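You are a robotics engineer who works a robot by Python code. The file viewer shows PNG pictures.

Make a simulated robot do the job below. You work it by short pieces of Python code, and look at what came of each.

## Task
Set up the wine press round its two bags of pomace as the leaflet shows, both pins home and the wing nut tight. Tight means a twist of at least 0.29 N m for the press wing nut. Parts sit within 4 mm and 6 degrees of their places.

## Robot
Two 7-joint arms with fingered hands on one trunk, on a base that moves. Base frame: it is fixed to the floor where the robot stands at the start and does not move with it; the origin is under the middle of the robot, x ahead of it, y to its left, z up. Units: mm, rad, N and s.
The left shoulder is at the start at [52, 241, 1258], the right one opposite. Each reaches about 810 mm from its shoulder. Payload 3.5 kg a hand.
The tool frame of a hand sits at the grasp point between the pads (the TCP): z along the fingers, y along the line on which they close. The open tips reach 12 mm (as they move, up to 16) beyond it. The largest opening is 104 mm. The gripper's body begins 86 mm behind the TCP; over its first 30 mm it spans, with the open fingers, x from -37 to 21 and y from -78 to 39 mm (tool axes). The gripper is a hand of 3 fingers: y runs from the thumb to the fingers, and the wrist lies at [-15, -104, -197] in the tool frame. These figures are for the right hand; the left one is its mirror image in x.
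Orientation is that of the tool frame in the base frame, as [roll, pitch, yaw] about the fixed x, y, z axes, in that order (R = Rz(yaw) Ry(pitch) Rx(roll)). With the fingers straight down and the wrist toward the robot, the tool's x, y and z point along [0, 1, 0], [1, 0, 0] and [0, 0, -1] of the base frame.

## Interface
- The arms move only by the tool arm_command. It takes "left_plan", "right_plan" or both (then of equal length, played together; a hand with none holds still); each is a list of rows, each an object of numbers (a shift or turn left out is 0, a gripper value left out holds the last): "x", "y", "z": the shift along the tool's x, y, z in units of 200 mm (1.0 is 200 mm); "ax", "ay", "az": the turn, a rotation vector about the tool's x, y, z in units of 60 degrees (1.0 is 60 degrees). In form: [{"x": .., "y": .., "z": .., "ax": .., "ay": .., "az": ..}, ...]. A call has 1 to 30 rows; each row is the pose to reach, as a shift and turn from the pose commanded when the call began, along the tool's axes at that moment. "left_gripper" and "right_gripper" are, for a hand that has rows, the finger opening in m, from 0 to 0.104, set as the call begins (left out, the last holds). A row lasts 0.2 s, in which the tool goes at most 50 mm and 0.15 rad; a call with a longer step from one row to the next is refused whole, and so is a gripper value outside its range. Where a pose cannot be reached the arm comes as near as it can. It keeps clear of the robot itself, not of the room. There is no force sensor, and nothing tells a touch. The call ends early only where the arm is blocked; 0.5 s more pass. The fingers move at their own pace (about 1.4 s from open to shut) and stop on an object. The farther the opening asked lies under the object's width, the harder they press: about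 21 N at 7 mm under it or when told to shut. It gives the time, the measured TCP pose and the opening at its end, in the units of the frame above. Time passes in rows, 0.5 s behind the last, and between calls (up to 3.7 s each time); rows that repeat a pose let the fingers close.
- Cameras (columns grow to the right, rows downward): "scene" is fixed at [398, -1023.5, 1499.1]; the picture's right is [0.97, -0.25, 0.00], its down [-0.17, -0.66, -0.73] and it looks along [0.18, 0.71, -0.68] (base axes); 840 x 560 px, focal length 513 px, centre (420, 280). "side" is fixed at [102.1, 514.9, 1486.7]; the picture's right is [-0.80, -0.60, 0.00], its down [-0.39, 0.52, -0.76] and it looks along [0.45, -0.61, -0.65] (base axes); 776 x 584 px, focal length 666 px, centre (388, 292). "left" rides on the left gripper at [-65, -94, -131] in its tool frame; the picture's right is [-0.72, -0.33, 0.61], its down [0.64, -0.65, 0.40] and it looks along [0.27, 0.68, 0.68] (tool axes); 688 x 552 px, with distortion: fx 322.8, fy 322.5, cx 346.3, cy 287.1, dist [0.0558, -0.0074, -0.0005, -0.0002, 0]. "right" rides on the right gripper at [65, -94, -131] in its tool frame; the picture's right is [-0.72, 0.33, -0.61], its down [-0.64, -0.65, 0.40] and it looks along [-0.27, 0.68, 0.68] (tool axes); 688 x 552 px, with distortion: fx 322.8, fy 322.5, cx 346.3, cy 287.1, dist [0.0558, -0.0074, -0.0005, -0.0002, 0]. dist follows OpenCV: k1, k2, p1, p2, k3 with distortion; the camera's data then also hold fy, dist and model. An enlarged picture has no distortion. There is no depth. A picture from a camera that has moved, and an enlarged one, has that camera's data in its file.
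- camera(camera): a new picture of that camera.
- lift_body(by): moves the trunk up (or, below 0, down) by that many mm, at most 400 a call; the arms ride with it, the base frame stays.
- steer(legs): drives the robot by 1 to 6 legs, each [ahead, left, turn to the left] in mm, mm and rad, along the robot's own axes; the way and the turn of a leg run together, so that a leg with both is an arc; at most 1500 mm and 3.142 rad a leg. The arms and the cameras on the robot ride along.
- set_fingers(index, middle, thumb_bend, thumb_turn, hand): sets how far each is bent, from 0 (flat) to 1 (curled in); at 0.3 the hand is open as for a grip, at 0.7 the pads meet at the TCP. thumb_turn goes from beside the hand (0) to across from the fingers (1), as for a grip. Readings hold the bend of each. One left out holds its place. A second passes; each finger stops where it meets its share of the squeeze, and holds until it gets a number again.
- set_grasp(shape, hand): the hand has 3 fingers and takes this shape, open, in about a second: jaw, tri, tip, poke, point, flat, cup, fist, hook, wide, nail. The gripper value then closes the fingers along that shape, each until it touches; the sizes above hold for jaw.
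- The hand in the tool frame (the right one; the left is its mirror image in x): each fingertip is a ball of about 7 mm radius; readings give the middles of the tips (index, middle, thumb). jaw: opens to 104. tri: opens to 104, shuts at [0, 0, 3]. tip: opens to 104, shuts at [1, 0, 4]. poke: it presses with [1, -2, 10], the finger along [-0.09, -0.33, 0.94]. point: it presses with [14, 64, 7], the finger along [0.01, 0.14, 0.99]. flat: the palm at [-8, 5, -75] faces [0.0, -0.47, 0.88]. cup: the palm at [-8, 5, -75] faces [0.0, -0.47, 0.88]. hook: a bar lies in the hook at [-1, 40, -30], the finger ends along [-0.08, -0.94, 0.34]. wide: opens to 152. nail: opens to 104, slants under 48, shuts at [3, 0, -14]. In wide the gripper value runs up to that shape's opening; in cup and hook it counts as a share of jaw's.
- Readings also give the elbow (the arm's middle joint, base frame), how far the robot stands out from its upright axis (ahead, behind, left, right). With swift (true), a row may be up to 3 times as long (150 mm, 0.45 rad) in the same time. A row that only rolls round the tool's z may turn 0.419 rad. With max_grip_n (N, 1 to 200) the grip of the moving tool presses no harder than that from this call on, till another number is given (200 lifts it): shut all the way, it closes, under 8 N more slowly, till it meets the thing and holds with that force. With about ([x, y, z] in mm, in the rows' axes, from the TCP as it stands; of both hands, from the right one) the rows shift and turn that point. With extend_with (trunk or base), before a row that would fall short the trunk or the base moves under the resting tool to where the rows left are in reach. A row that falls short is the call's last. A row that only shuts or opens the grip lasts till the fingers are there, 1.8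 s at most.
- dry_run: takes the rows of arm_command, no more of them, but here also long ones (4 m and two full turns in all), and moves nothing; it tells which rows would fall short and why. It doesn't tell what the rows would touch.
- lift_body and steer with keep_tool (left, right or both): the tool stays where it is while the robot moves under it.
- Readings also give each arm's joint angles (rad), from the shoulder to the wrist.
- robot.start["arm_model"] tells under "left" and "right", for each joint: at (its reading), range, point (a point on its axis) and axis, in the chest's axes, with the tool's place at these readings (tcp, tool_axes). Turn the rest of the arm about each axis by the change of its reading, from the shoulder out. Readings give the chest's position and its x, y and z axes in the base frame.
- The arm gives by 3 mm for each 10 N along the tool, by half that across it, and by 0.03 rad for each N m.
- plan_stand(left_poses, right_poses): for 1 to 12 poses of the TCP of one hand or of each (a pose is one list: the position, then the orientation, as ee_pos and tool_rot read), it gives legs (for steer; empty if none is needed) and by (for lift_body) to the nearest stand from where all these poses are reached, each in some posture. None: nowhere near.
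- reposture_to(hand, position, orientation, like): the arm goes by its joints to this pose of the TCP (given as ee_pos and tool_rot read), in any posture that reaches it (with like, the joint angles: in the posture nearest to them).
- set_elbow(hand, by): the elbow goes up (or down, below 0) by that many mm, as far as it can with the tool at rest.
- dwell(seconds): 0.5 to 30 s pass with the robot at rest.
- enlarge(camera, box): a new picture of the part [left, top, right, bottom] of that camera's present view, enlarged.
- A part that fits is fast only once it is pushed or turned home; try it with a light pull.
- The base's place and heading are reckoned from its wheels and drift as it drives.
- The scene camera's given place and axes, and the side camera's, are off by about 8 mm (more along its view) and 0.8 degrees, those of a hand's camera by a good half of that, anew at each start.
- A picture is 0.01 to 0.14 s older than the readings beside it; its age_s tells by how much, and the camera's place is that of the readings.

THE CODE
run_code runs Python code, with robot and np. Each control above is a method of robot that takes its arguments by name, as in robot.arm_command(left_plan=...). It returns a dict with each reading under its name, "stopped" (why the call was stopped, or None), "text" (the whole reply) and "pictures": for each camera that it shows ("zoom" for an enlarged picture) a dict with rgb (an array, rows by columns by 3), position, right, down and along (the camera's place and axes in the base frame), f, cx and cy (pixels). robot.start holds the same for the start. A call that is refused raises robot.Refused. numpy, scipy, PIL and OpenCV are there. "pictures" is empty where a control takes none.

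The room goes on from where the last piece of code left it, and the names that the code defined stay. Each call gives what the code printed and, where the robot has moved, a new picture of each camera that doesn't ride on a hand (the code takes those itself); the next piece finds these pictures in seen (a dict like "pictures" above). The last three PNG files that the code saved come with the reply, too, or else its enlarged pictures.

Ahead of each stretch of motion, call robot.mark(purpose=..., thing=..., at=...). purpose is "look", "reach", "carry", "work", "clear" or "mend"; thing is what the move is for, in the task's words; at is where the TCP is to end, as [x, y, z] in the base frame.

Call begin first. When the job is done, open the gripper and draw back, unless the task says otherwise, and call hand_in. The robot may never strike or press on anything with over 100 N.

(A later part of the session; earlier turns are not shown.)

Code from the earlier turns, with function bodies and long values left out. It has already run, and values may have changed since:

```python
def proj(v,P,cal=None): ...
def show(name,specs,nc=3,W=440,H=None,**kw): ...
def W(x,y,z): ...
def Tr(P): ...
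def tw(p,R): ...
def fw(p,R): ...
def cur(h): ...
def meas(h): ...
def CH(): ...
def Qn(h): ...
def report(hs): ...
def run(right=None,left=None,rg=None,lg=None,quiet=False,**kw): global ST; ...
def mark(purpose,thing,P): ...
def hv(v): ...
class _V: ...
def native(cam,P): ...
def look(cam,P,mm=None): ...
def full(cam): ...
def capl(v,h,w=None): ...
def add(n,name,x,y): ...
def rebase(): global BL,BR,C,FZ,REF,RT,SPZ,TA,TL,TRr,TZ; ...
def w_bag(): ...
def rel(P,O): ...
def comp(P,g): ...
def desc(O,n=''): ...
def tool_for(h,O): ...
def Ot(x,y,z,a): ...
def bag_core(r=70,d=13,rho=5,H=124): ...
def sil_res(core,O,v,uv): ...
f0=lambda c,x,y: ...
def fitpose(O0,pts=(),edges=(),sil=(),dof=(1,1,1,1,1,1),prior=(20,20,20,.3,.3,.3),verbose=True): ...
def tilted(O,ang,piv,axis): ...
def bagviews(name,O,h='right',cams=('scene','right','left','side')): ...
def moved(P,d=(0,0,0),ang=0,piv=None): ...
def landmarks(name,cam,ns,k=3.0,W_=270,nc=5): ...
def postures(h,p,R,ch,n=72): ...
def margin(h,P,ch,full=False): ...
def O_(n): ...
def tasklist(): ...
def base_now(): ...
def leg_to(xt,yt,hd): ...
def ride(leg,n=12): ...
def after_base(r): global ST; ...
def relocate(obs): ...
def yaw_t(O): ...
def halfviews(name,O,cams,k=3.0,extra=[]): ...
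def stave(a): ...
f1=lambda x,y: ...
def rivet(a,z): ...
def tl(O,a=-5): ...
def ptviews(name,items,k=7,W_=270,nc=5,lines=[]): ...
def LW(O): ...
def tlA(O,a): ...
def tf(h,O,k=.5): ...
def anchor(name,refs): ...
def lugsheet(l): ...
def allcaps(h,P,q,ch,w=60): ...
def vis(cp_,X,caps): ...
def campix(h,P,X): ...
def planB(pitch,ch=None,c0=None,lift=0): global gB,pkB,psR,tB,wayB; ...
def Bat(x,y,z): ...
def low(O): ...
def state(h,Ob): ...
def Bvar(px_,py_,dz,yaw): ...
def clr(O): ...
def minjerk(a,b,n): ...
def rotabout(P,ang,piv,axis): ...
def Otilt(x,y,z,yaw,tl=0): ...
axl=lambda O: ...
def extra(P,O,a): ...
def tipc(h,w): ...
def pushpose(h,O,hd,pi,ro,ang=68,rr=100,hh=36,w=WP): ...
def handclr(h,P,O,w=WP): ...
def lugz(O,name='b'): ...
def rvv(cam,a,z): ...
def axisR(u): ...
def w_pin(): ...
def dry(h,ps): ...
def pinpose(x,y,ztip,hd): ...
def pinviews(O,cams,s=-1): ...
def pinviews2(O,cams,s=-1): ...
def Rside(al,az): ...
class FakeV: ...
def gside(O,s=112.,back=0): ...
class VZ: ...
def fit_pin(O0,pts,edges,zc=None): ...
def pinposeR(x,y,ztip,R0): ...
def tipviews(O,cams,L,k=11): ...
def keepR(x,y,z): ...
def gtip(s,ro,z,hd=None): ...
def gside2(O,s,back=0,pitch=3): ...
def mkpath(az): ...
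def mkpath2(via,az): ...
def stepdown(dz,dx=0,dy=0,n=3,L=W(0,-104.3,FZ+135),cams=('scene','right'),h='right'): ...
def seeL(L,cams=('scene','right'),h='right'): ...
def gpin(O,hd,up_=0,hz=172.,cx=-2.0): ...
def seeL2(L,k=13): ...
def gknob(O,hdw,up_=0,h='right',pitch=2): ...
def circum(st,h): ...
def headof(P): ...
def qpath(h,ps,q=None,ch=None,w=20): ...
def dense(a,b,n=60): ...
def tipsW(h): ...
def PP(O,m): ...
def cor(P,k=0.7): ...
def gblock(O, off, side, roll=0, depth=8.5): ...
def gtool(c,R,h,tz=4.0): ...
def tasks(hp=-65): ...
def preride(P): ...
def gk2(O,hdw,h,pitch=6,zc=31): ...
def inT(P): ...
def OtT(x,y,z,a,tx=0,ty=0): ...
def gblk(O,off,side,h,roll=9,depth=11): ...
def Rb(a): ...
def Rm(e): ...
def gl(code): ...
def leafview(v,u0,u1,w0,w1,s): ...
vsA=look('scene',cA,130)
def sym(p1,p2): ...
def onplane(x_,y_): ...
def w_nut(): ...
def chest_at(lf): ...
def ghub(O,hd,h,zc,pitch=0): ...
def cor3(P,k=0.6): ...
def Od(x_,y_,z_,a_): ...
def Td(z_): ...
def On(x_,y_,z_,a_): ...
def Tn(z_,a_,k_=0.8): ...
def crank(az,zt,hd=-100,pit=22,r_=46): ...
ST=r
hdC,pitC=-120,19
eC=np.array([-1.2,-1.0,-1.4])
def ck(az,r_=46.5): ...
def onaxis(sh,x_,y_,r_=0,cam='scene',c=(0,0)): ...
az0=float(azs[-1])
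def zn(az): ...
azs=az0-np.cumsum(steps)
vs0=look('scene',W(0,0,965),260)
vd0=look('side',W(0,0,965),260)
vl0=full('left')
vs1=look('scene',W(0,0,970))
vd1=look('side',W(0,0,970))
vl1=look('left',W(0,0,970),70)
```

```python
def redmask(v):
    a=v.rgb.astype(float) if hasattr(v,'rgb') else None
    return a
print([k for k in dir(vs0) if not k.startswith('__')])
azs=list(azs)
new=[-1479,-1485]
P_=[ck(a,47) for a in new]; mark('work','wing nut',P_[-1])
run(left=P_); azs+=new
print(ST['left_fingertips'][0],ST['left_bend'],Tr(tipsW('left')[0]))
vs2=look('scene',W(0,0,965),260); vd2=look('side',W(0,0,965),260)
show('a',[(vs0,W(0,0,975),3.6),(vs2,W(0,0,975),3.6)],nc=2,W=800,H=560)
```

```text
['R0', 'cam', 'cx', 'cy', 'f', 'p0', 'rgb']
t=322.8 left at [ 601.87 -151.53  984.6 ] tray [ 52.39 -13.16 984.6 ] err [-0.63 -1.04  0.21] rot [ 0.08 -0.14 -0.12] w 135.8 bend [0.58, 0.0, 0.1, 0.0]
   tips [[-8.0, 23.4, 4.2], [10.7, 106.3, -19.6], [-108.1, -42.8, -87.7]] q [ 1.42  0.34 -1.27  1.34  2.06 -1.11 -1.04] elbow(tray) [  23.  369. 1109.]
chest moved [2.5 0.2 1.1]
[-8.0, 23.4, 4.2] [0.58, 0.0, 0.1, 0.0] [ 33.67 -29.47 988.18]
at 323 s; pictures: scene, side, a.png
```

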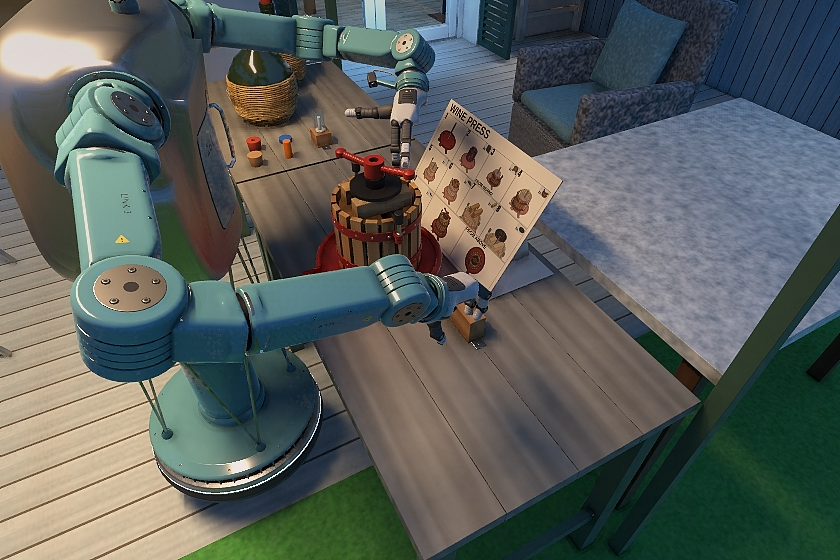

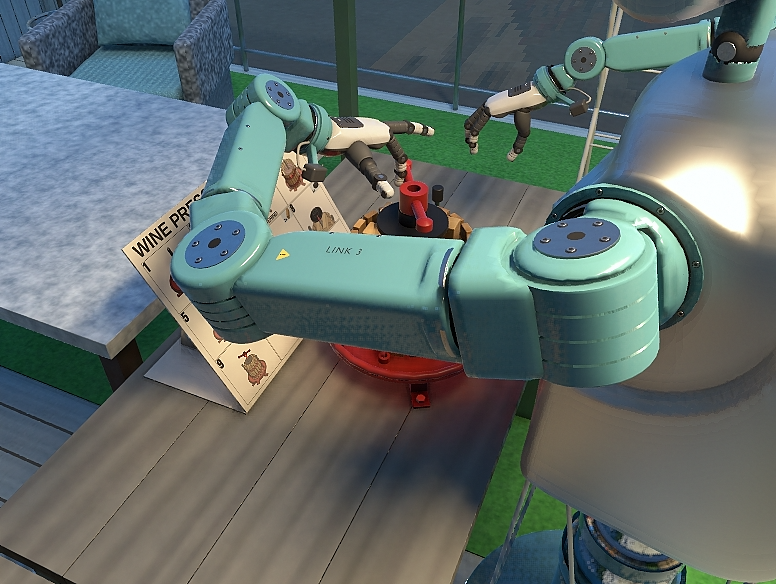

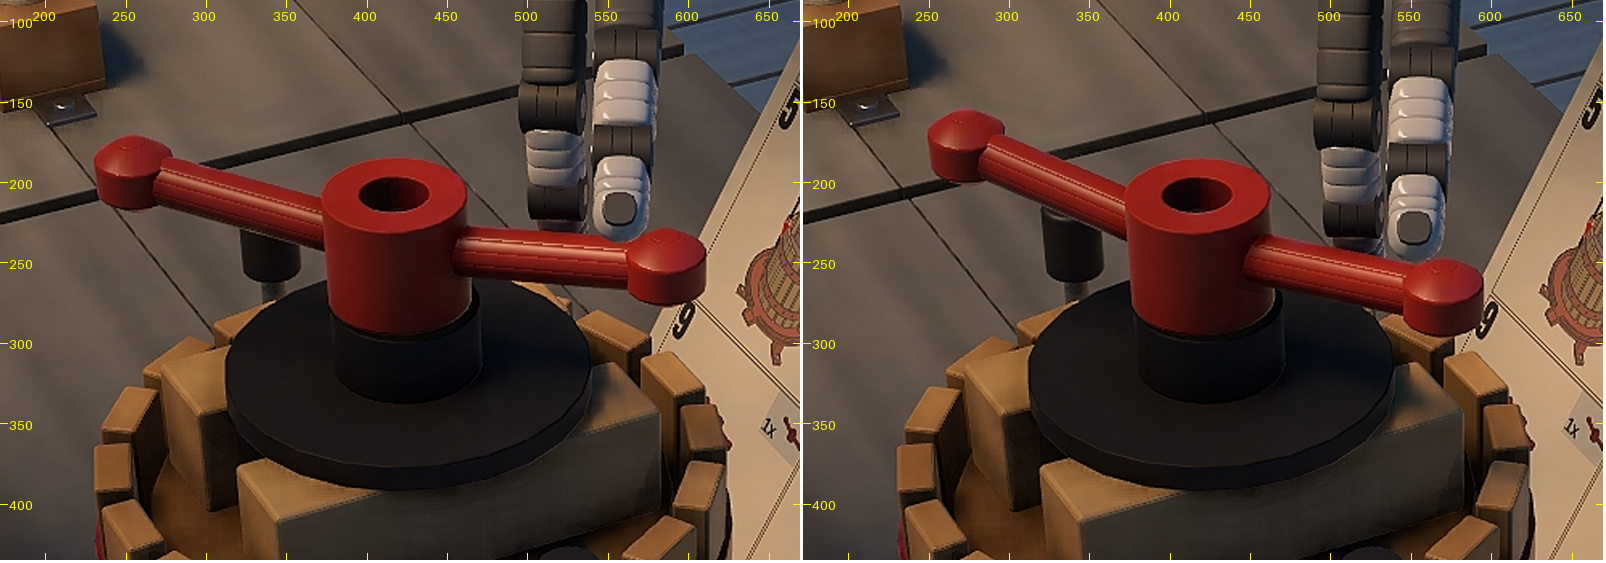

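```python
import cv2
def redm(v):
    a=v.rgb.astype(float); return ((a[...,0]>1.9*a[...,1])&(a[...,0]>1.9*a[...,2])&(a[...,0]>45)).astype(np.float32)
def nutmask(v,az,zb,c=(0,0),S=8):
    m=np.zeros(v.rgb.shape[:2],np.uint8); ca,sa=np.cos(np.radians(az)),np.sin(np.radians(az))
    def pr(pts): return np.array([proj(v,W(c[0]+ca*p[0]-sa*p[1],c[1]+sa*p[0]+ca*p[1],zb+p[2])) for p in pts])
    th=np.linspace(0,2*np.pi,16,endpoint=False)
    parts=[[(20*np.cos(t),20*np.sin(t),z) for t in th for z in(0,32)]]
    for s in(1,-1):
        parts.append([(s*r_,6.5*np.cos(t),zc_+6.5*np.sin(t)) for t in th for r_,zc_ in((18,19),(70,24.7))])
        parts.append([(s*78+10.5*np.cos(t),10.5*np.sin(t),z) for t in th for z in(19.2,29.4)]+[(s*78+4*np.cos(t),4*np.sin(t),34) for t in th])
    for p in parts:
        h=cv2.convexHull((pr(p)*16).astype(np.int32)); cv2.fillConvexPoly(m,h,255,cv2.LINE_AA,4)
    return m.astype(np.float32)/255
def wingaz(v,g,zb=969.4,span=25):
    rm=redm(v); f=lambda a:(nutmask(v,a,zb)*(2*rm-1)).sum()
    A=np.arange(g-span,g+span+.1,2.5); b=A[np.argmax([f(a) for a in A])]
    A=np.arange(b-3,b+3.1,.5); s=np.array([f(a) for a in A]); p=np.polyfit(A-b,s,2); return b-p[1]/2/p[0]
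print(wingaz(vs0,-45),wingaz(vs2,-56))
def st():
    t=Tr(tipsW('left')[0]); print('tip',t,'az %.1f r %.1f'%(np.degrees(np.arctan2(t[1],t[0])),np.hypot(t[0],t[1])),ST['left_fingertips'][0],ST['left_bend'][0])
new=[-1493,-1502,-1510]
P_=[ck(a,47) for a in new]; mark('work','wing nut',P_[-1])
run(left=P_); azs+=new; st()
vs3=look('scene',W(0,0,965),260)
print('wing',wingaz(vs3,-80))
show('a',[(vs2,W(0,0,975),3.6),(vs3,W(0,0,975),3.6)],nc=2,W=800,H=560)
```

```text
-45.84791825843434 -57.903545111838596
t=323.7 left at [ 587.87 -165.84  983.8 ] tray [ 35.56 -23.98 983.8 ] err [-0.34 -0.86 -0.24] rot [ 0.09 -0.09 -0.07] w 135.8 bend [0.58, 0.0, 0.1, 0.0]
   tips [[-8.0, 23.4, 4.2], [10.7, 106.3, -19.6], [-108.1, -42.8, -87.7]] q [ 1.42  0.33 -1.28  1.39  2.03 -1.07 -0.98] elbow(tray) [  22.  364. 1107.]
tip [ 16.86 -40.31 987.39] az -67.3 r 43.7 [-8.0, 23.4, 4.2] 0.58
wing -83.78059874532457
at 324 s; pictures: scene, side, a.png
```

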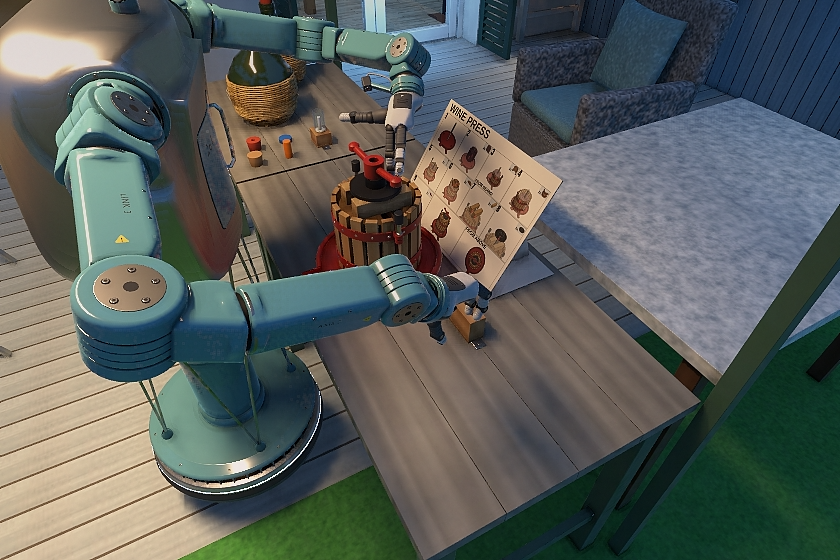

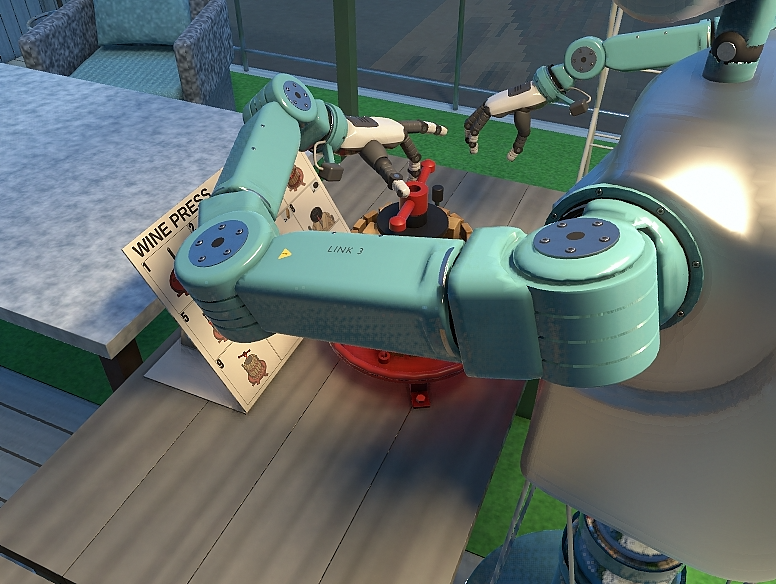

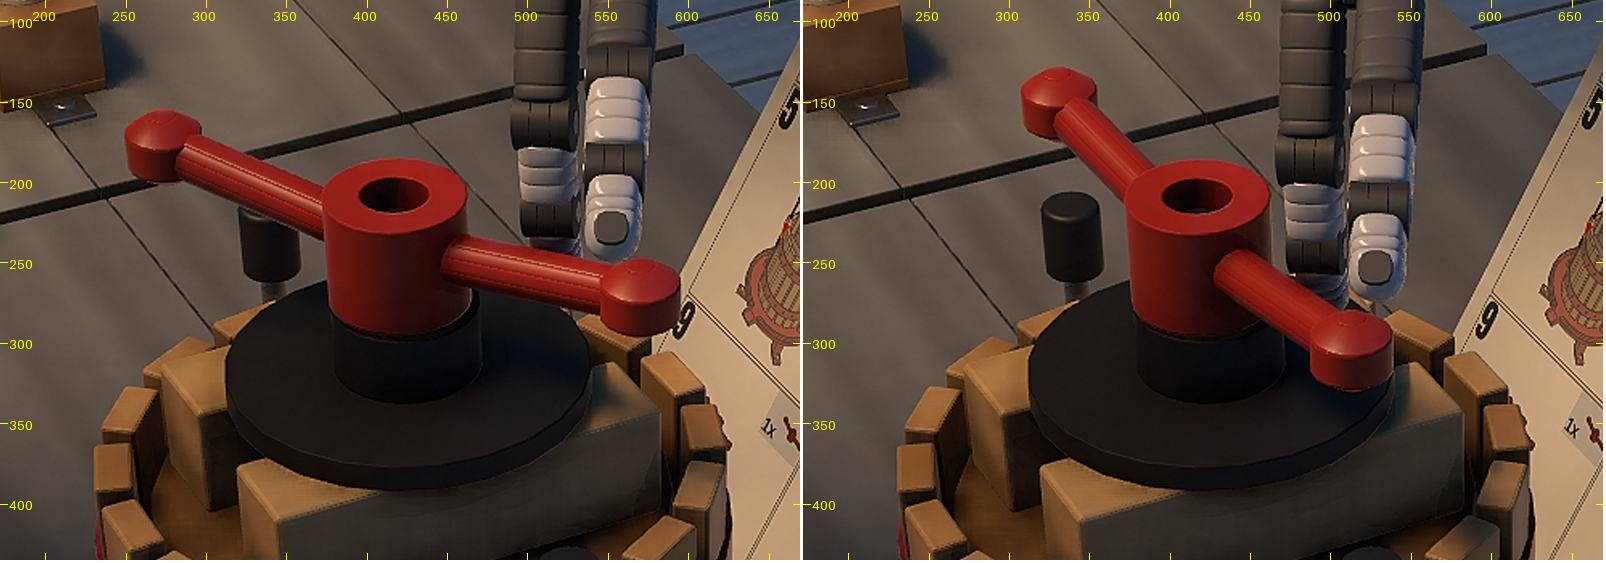

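```python
new=[-1517,-1525,-1532]
P_=[ck(a,47) for a in new]; mark('work','wing nut',P_[-1])
run(left=P_); azs+=new; st()
vs4=look('scene',W(0,0,965),260)
print('wing',wingaz(vs4,-104,969.0))
vs1=look('scene',W(0,0,970)); vd1=look('side',W(0,0,970)); vl1=look('left',W(0,0,970),70)
show('a',[(vs3,W(0,0,975),3.6),(vs4,W(0,0,975),3.6)],nc=2,W=800,H=560)
show('b',[(vs1,W(0,0,972),9),(vd1,W(0,0,972),9),(vl1,W(0,0,972),9)],nc=3,W=560,H=560,gain=2.2)
```

```text
t=324.8 left at [ 573.62 -172.54  982.6 ] tray [ 20.18 -27.34 982.6 ] err [ 2.06 -0.87 -1.14] rot [ 0.08 -0.14 -0.01] w 135.3 bend [0.57, 0.0, 0.1, 0.0]
   tips [[-8.0, 23.4, 4.2], [10.7, 106.3, -19.6], [-108.1, -42.8, -87.7]] q [ 1.41  0.34 -1.29  1.47  2.   -1.03 -0.92] elbow(tray) [  22.  370. 1106.]
tip [  1.49 -43.68 986.18] az -88.0 r 43.7 [-8.0, 23.4, 4.2] 0.57
wing -107.11384769569942
at 325 s; pictures: scene, side, a.png, b.png
```

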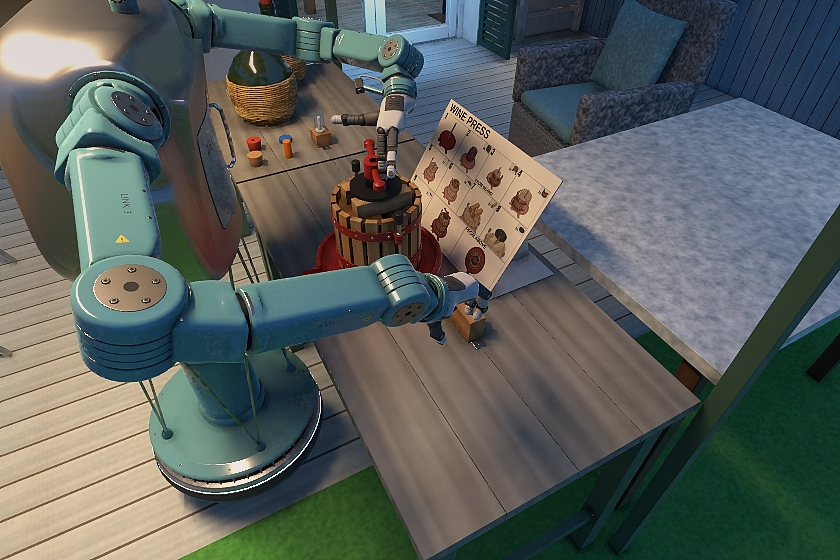

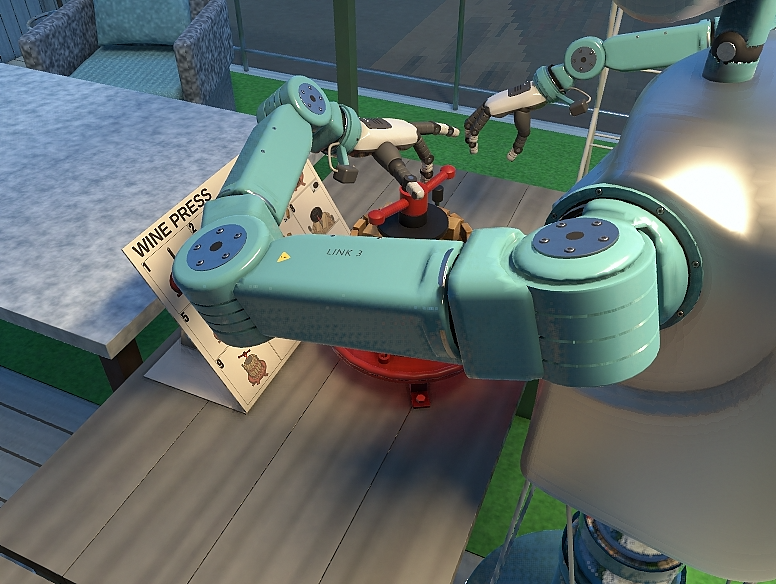

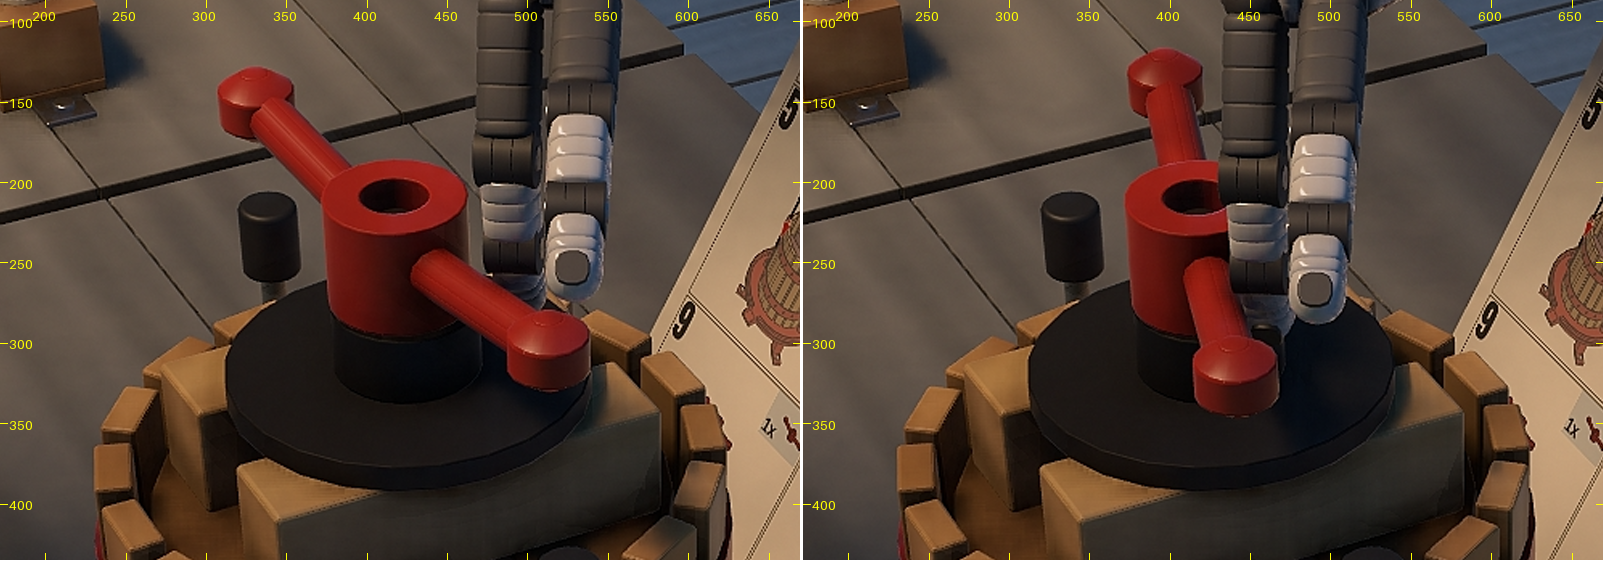

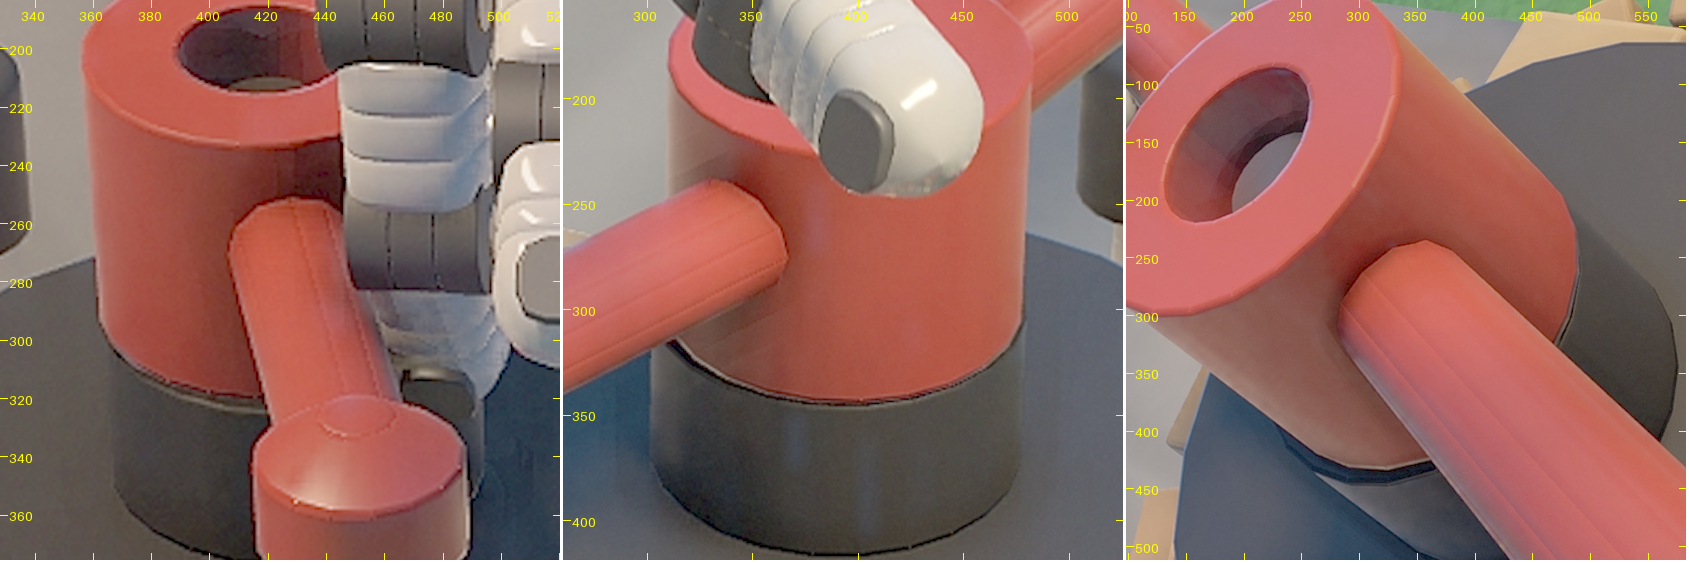

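```python
new=[-1539,-1547,-1554]
P_=[ck(a,48) for a in new]; mark('work','wing nut',P_[-1])
run(left=P_); azs+=new; st()
vs5=look('scene',W(0,0,965),260)
print('wing',wingaz(vs5,-130,968.6))
vs1=look('scene',W(0,0,970)); vd1=look('side',W(0,0,970)); vl1=look('left',W(0,0,970),70)
show('a',[(vs4,W(0,0,975),3.6),(vs5,W(0,0,975),3.6)],nc=2,W=800,H=560)
show('b',[(vs1,W(0,0,972),9),(vd1,W(0,0,972),9),(vl1,W(0,0,972),9)],nc=3,W=560,H=560,gain=2.2)
```

```text
t=325.8 left at [ 553.72 -173.01  982.9 ] tray [  0.67 -23.35 982.9 ] err [ 0.28 -0.39 -0.53] rot [ 0.08 -0.14 -0.01] w 135.6 bend [0.57, 0.0, 0.09, 0.0]
   tips [[-8.0, 23.4, 4.2], [10.7, 106.3, -19.6], [-108.1, -42.8, -87.7]] q [ 1.4   0.37 -1.3   1.57  1.96 -0.99 -0.86] elbow(tray) [  21.  377. 1103.]
tip [-18.02 -39.7  986.48] az -114.4 r 43.6 [-8.0, 23.4, 4.2] 0.57
wing -132.54340948242157
at 326 s; pictures: scene, side, a.png, b.png
```

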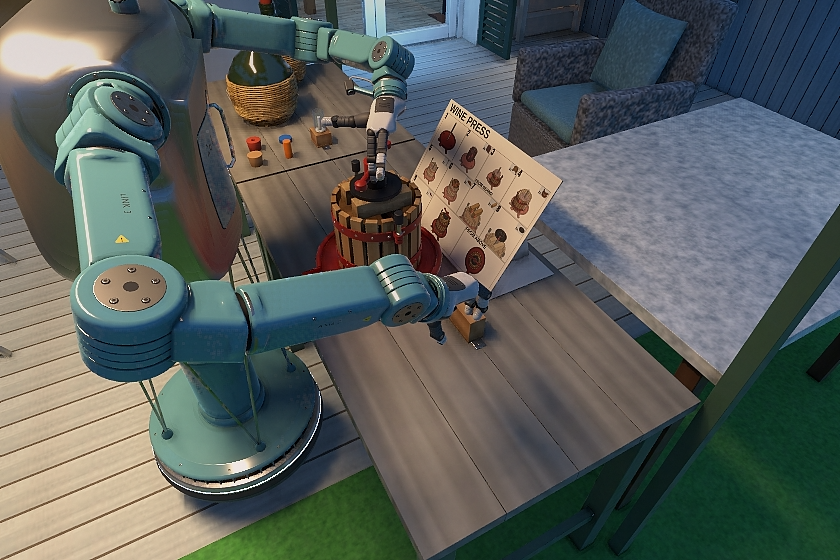

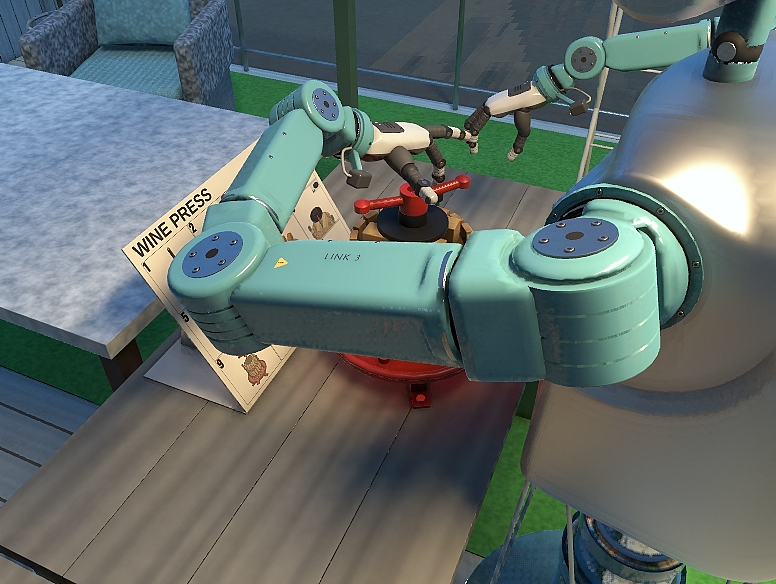

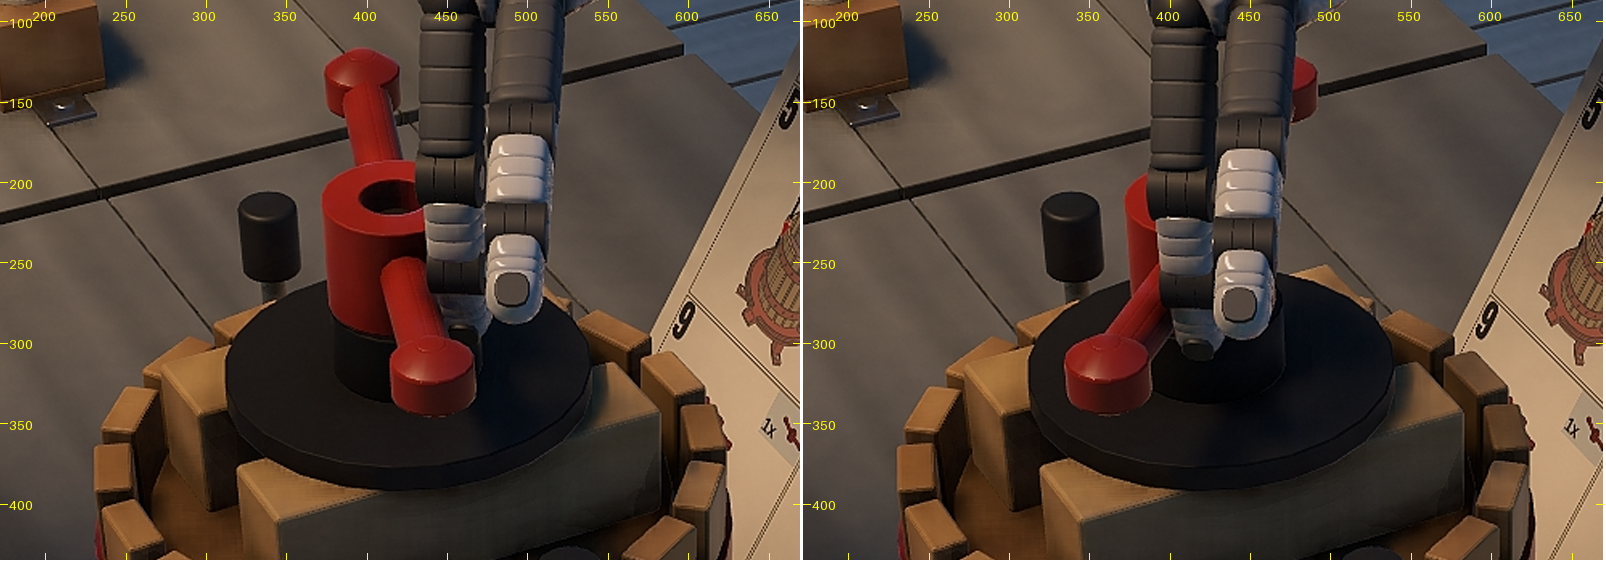

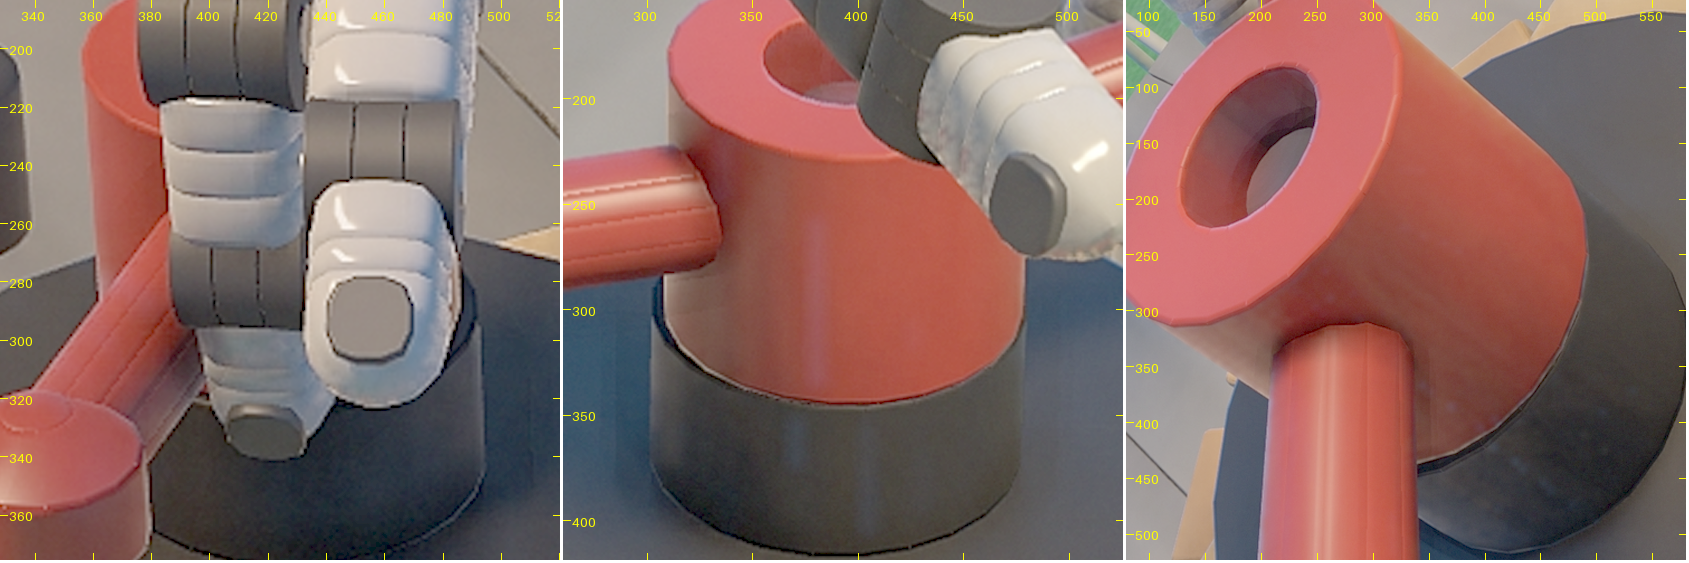

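```python
P_=[ck(-1560,50),ck(-1567,52)]; mark('work','wing nut',P_[-1])
run(left=P_); azs+=[-1560,-1567]; st()
vs6=look('scene',W(0,0,965),260); vd6=look('side',W(0,0,965),260)
print('wing',wingaz(vs6,-143,968.4),wingaz(vd6,-143,968.4))
vs1=look('scene',W(0,0,970)); vd1=look('side',W(0,0,970)); vl1=look('left',W(0,0,970),70)
show('a',[(vs5,W(0,0,975),3.6),(vs6,W(0,0,975),3.6)],nc=2,W=800,H=560)
show('b',[(vs1,W(0,0,972),9),(vd1,W(0,0,972),9),(vl1,W(0,0,972),9)],nc=3,W=560,H=560,gain=2.2)
```

```text
t=326.5 left at [ 541.02 -173.82  982.2 ] tray [-11.9  -21.31 982.2 ] err [-0.43 -0.84 -1.05] rot [ 0.08 -0.14 -0.01] w 135.6 bend [0.57, 0.0, 0.09, 0.0]
   tips [[-8.2, 24.0, 4.5], [10.7, 106.3, -19.6], [-108.1, -42.8, -87.7]] q [ 1.41  0.39 -1.33  1.62  1.96 -0.95 -0.82] elbow(tray) [  21.  382. 1106.]
tip [-31.09 -38.13 985.69] az -129.2 r 49.2 [-8.2, 24.0, 4.5] 0.57
wing -144.2154638560529 -144.06818908365773
at 326 s; pictures: scene, side, a.png, b.png
```

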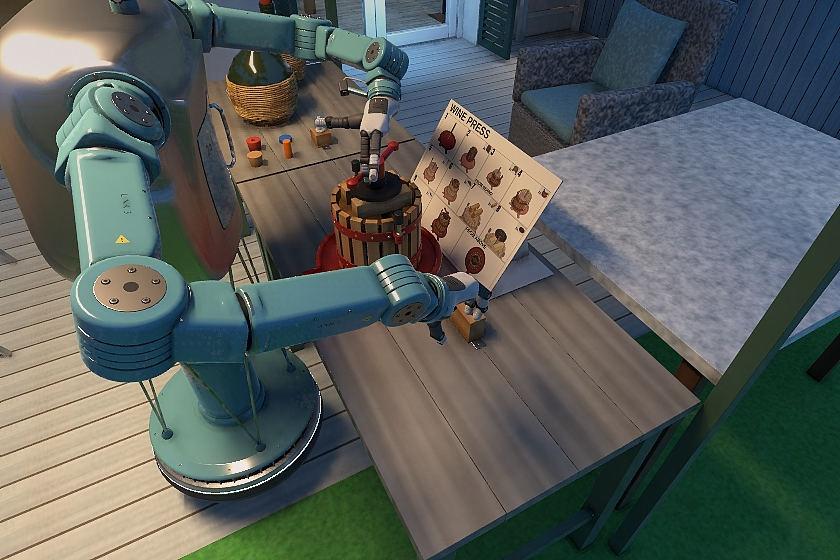

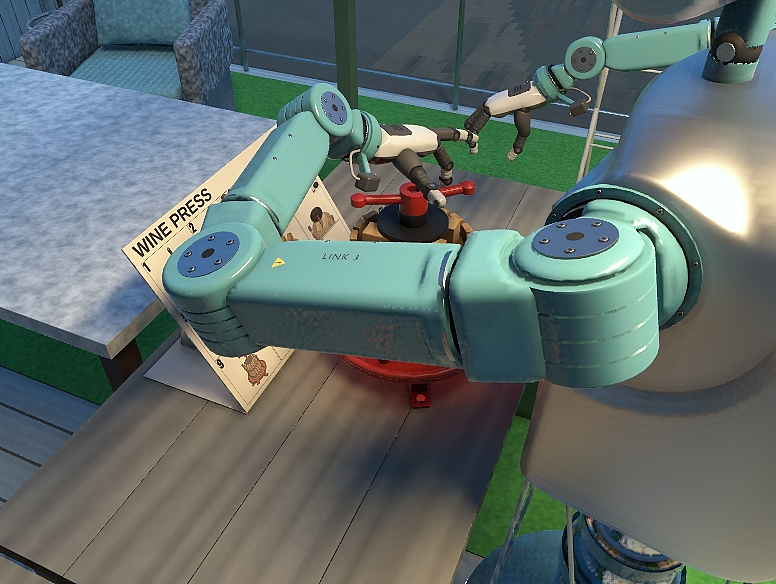

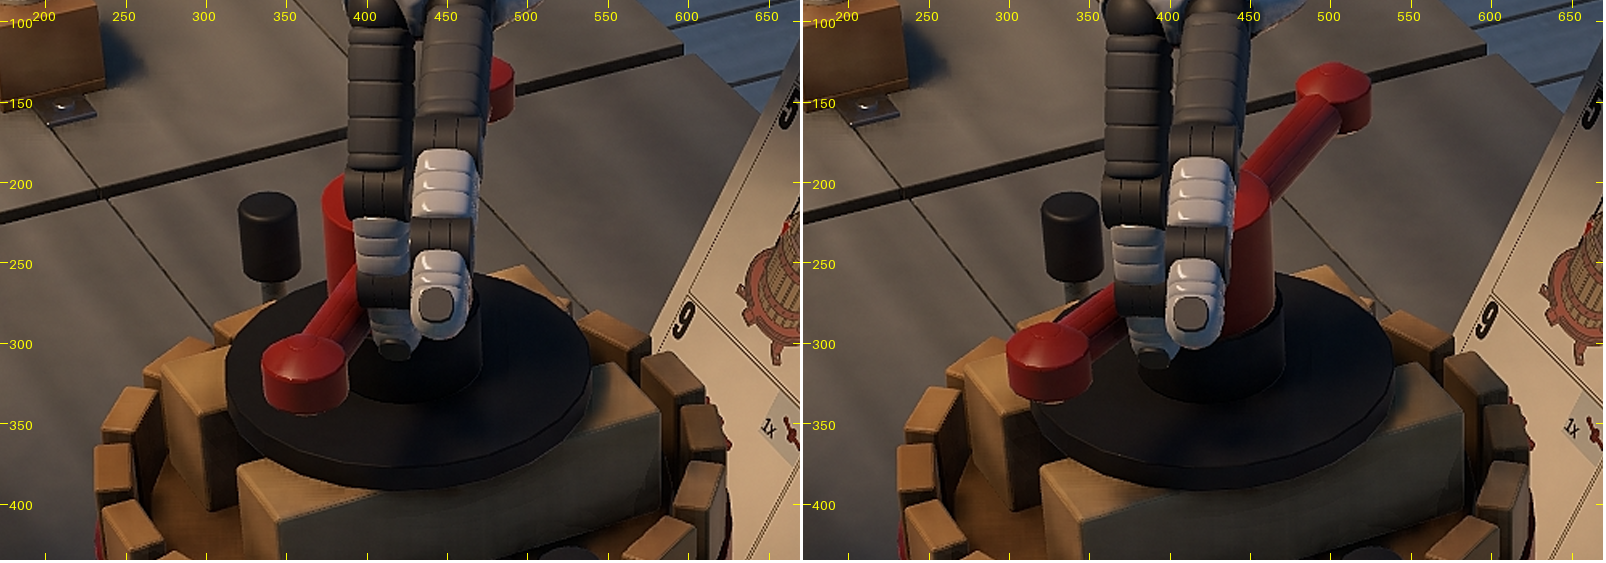

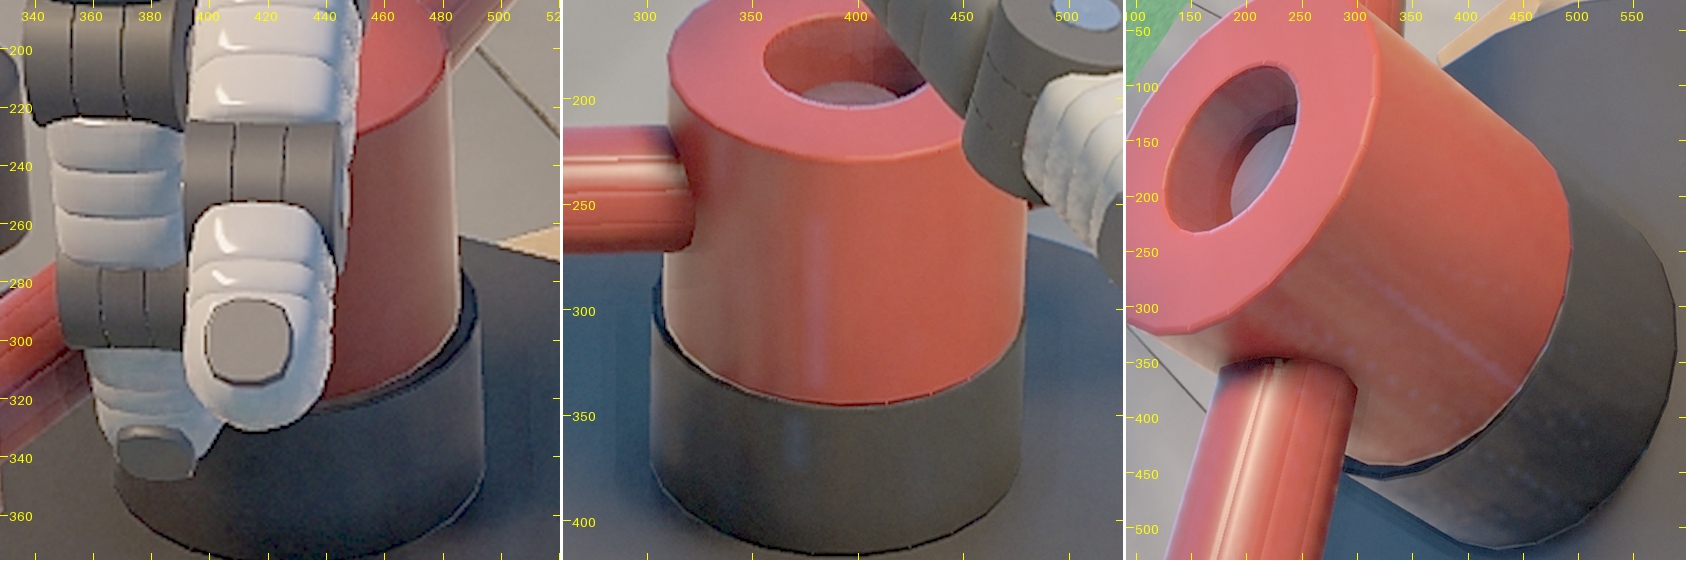

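```python
P_=[ck(-1574,53),ck(-1581,54)]; mark('work','wing nut',P_[-1])
run(left=P_); azs+=[-1574,-1581]; st()
vs7=look('scene',W(0,0,965),260); vd7=look('side',W(0,0,965),260)
print('wing',wingaz(vs7,-155,968.3),wingaz(vd7,-155,968.3))
vs1=look('scene',W(0,0,970)); vd1=look('side',W(0,0,970)); vl1=look('left',W(0,0,970),70)
show('a',[(vs6,W(0,0,975),3.6),(vs7,W(0,0,975),3.6)],nc=2,W=800,H=560)
show('b',[(vs1,W(0,0,972),9),(vd1,W(0,0,972),9),(vl1,W(0,0,972),9)],nc=3,W=560,H=560,gain=2.2)
```

```text
t=327.2 left at [ 530.45 -168.25  983.1 ] tray [-20.95 -13.52 983.1 ] err [ 1.09 -0.25  0.04] rot [-0.07 -0.04  0.22] w 136.4 bend [0.57, 0.0, 0.09, 0.0]
   tips [[-8.2, 24.0, 4.5], [10.7, 106.3, -19.6], [-108.1, -42.8, -87.7]] q [ 1.41  0.42 -1.34  1.69  1.93 -0.93 -0.78] elbow(tray) [  21.  394. 1107.]
tip [-40.07 -30.41 986.67] az -142.8 r 50.3 [-8.2, 24.0, 4.5] 0.57
wing -156.33492012458905 -155.39763060414455
at 327 s; pictures: scene, side, a.png, b.png
```

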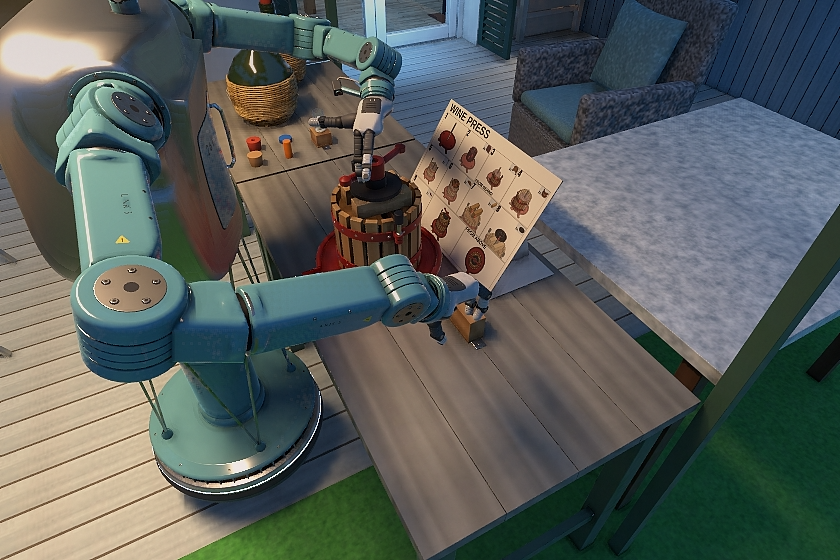

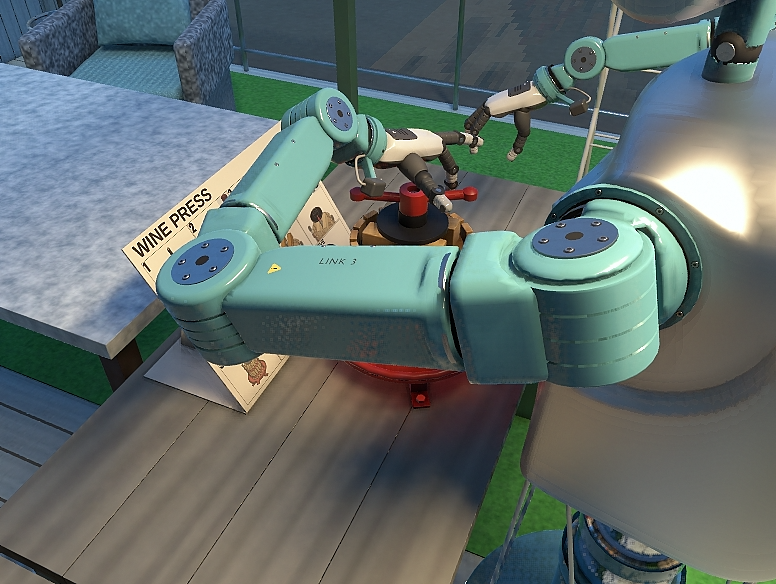

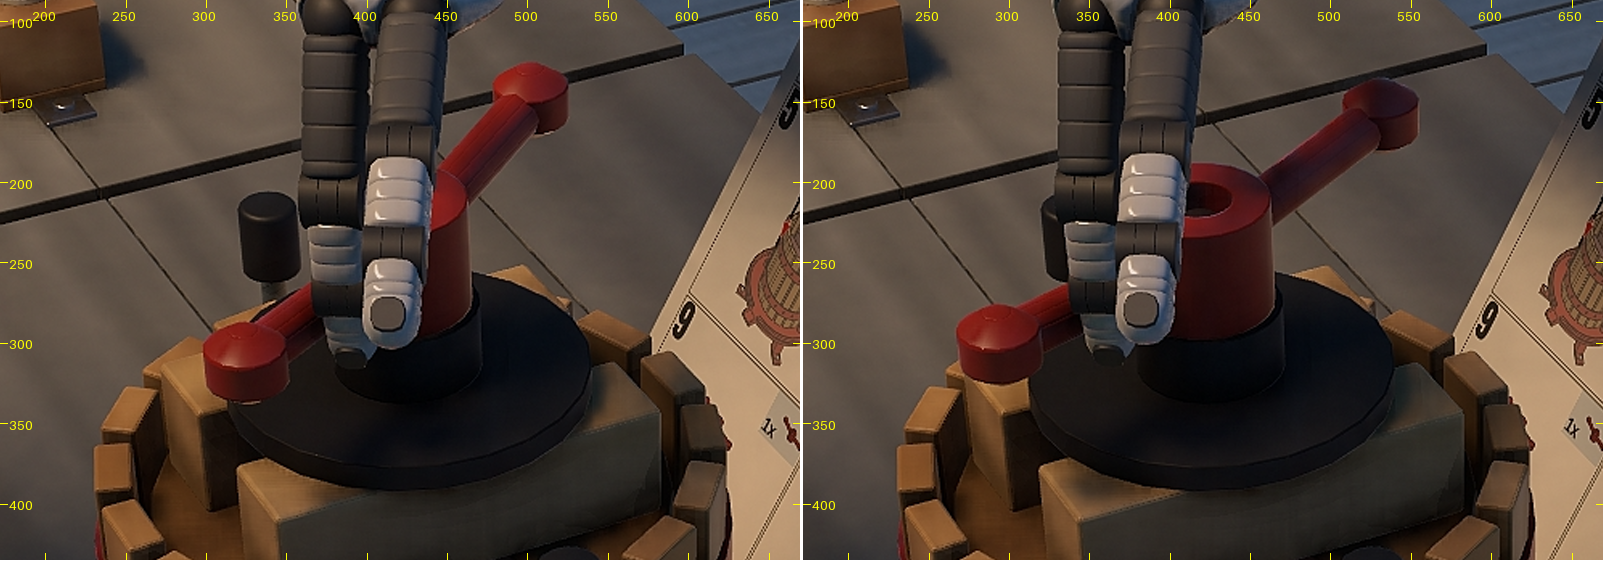

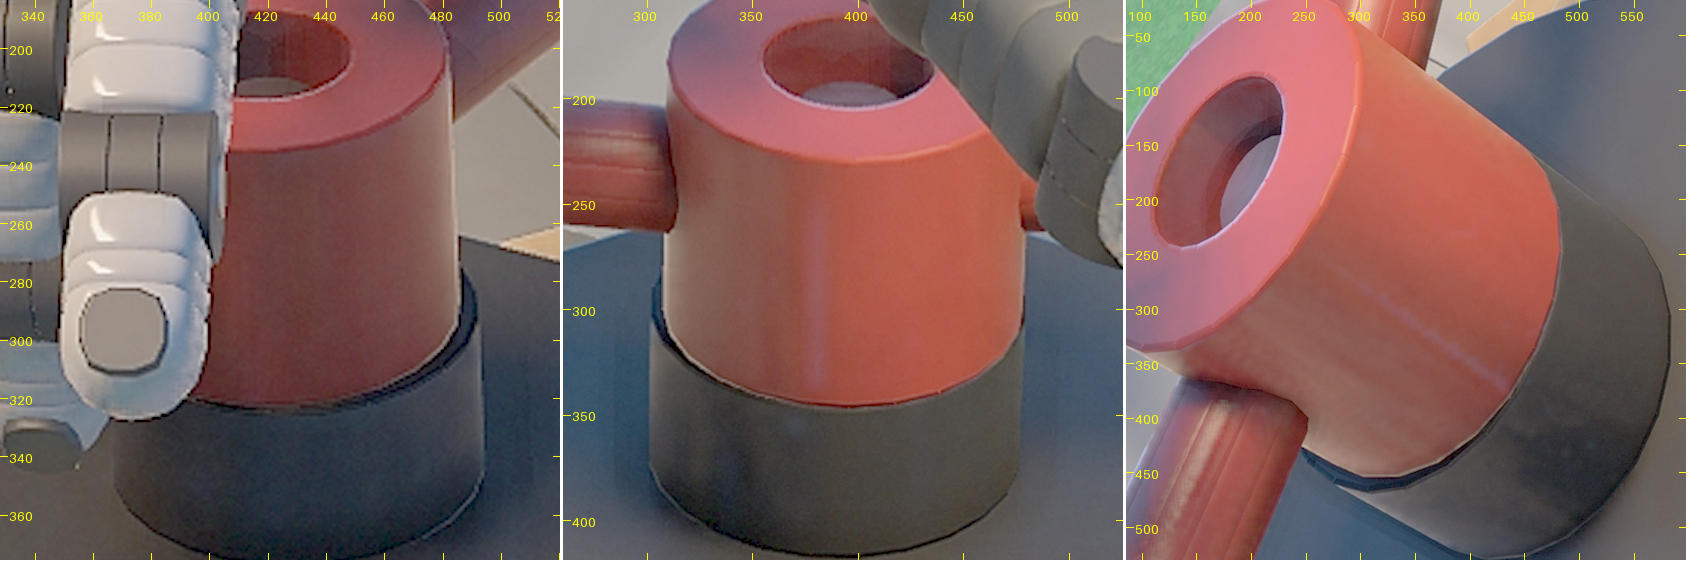

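```python
def stepc(L,g):
    global azs
    P_=[ck(a,r_) for a,r_ in L]; mark('work','wing nut',P_[-1])
    run(left=P_); azs+= [a for a,_ in L]; st()
    return peek(g)
def peek(g):
    global vsA,vdA,vsB,vdB
    vsA,vdA=vsB,vdB
    vsB=look('scene',W(0,0,965),260); vdB=look('side',W(0,0,965),260)
    zb=968.3+5*(g+156)/360
    w=wingaz(vsB,g,zb); print('wing %.1f %.1f'%(w,wingaz(vdB,g,zb)))
    vs1=look('scene',W(0,0,970)); vd1=look('side',W(0,0,970)); vl1=look('left',W(0,0,970),70)
    show('a',[(vsA,W(0,0,970),3.6),(vsB,W(0,0,970),3.6)],nc=2,W=800,H=560)
    show('b',[(vs1,W(0,0,972),9),(vd1,W(0,0,972),9),(vl1,W(0,0,972),9)],nc=3,W=560,H=560,gain=2.2)
    return w
vsB,vdB=vs7,vd7
w=stepc([(-1589,54),(-1597,54)],-168)
```

```text
t=328.1 left at [ 521.22 -158.89  981.  ] tray [-27.87  -2.34 981.  ] err [ 2.28 -1.72 -1.83] rot [ 0.09 -0.09  0.45] w 137.7 bend [0.55, 0.0, 0.09, 0.0]
   tips [[-8.1, 26.4, 4.5], [10.7, 106.3, -19.6], [-108.1, -42.8, -87.7]] q [ 1.4   0.46 -1.34  1.76  1.92 -0.91 -0.76] elbow(tray) [  18.  408. 1103.]
tip [-47.95 -21.34 985.28] az -156.0 r 52.5 [-8.1, 26.4, 4.5] 0.55
wing -168.4 -168.5
at 328 s; pictures: scene, side, a.png, b.png
```

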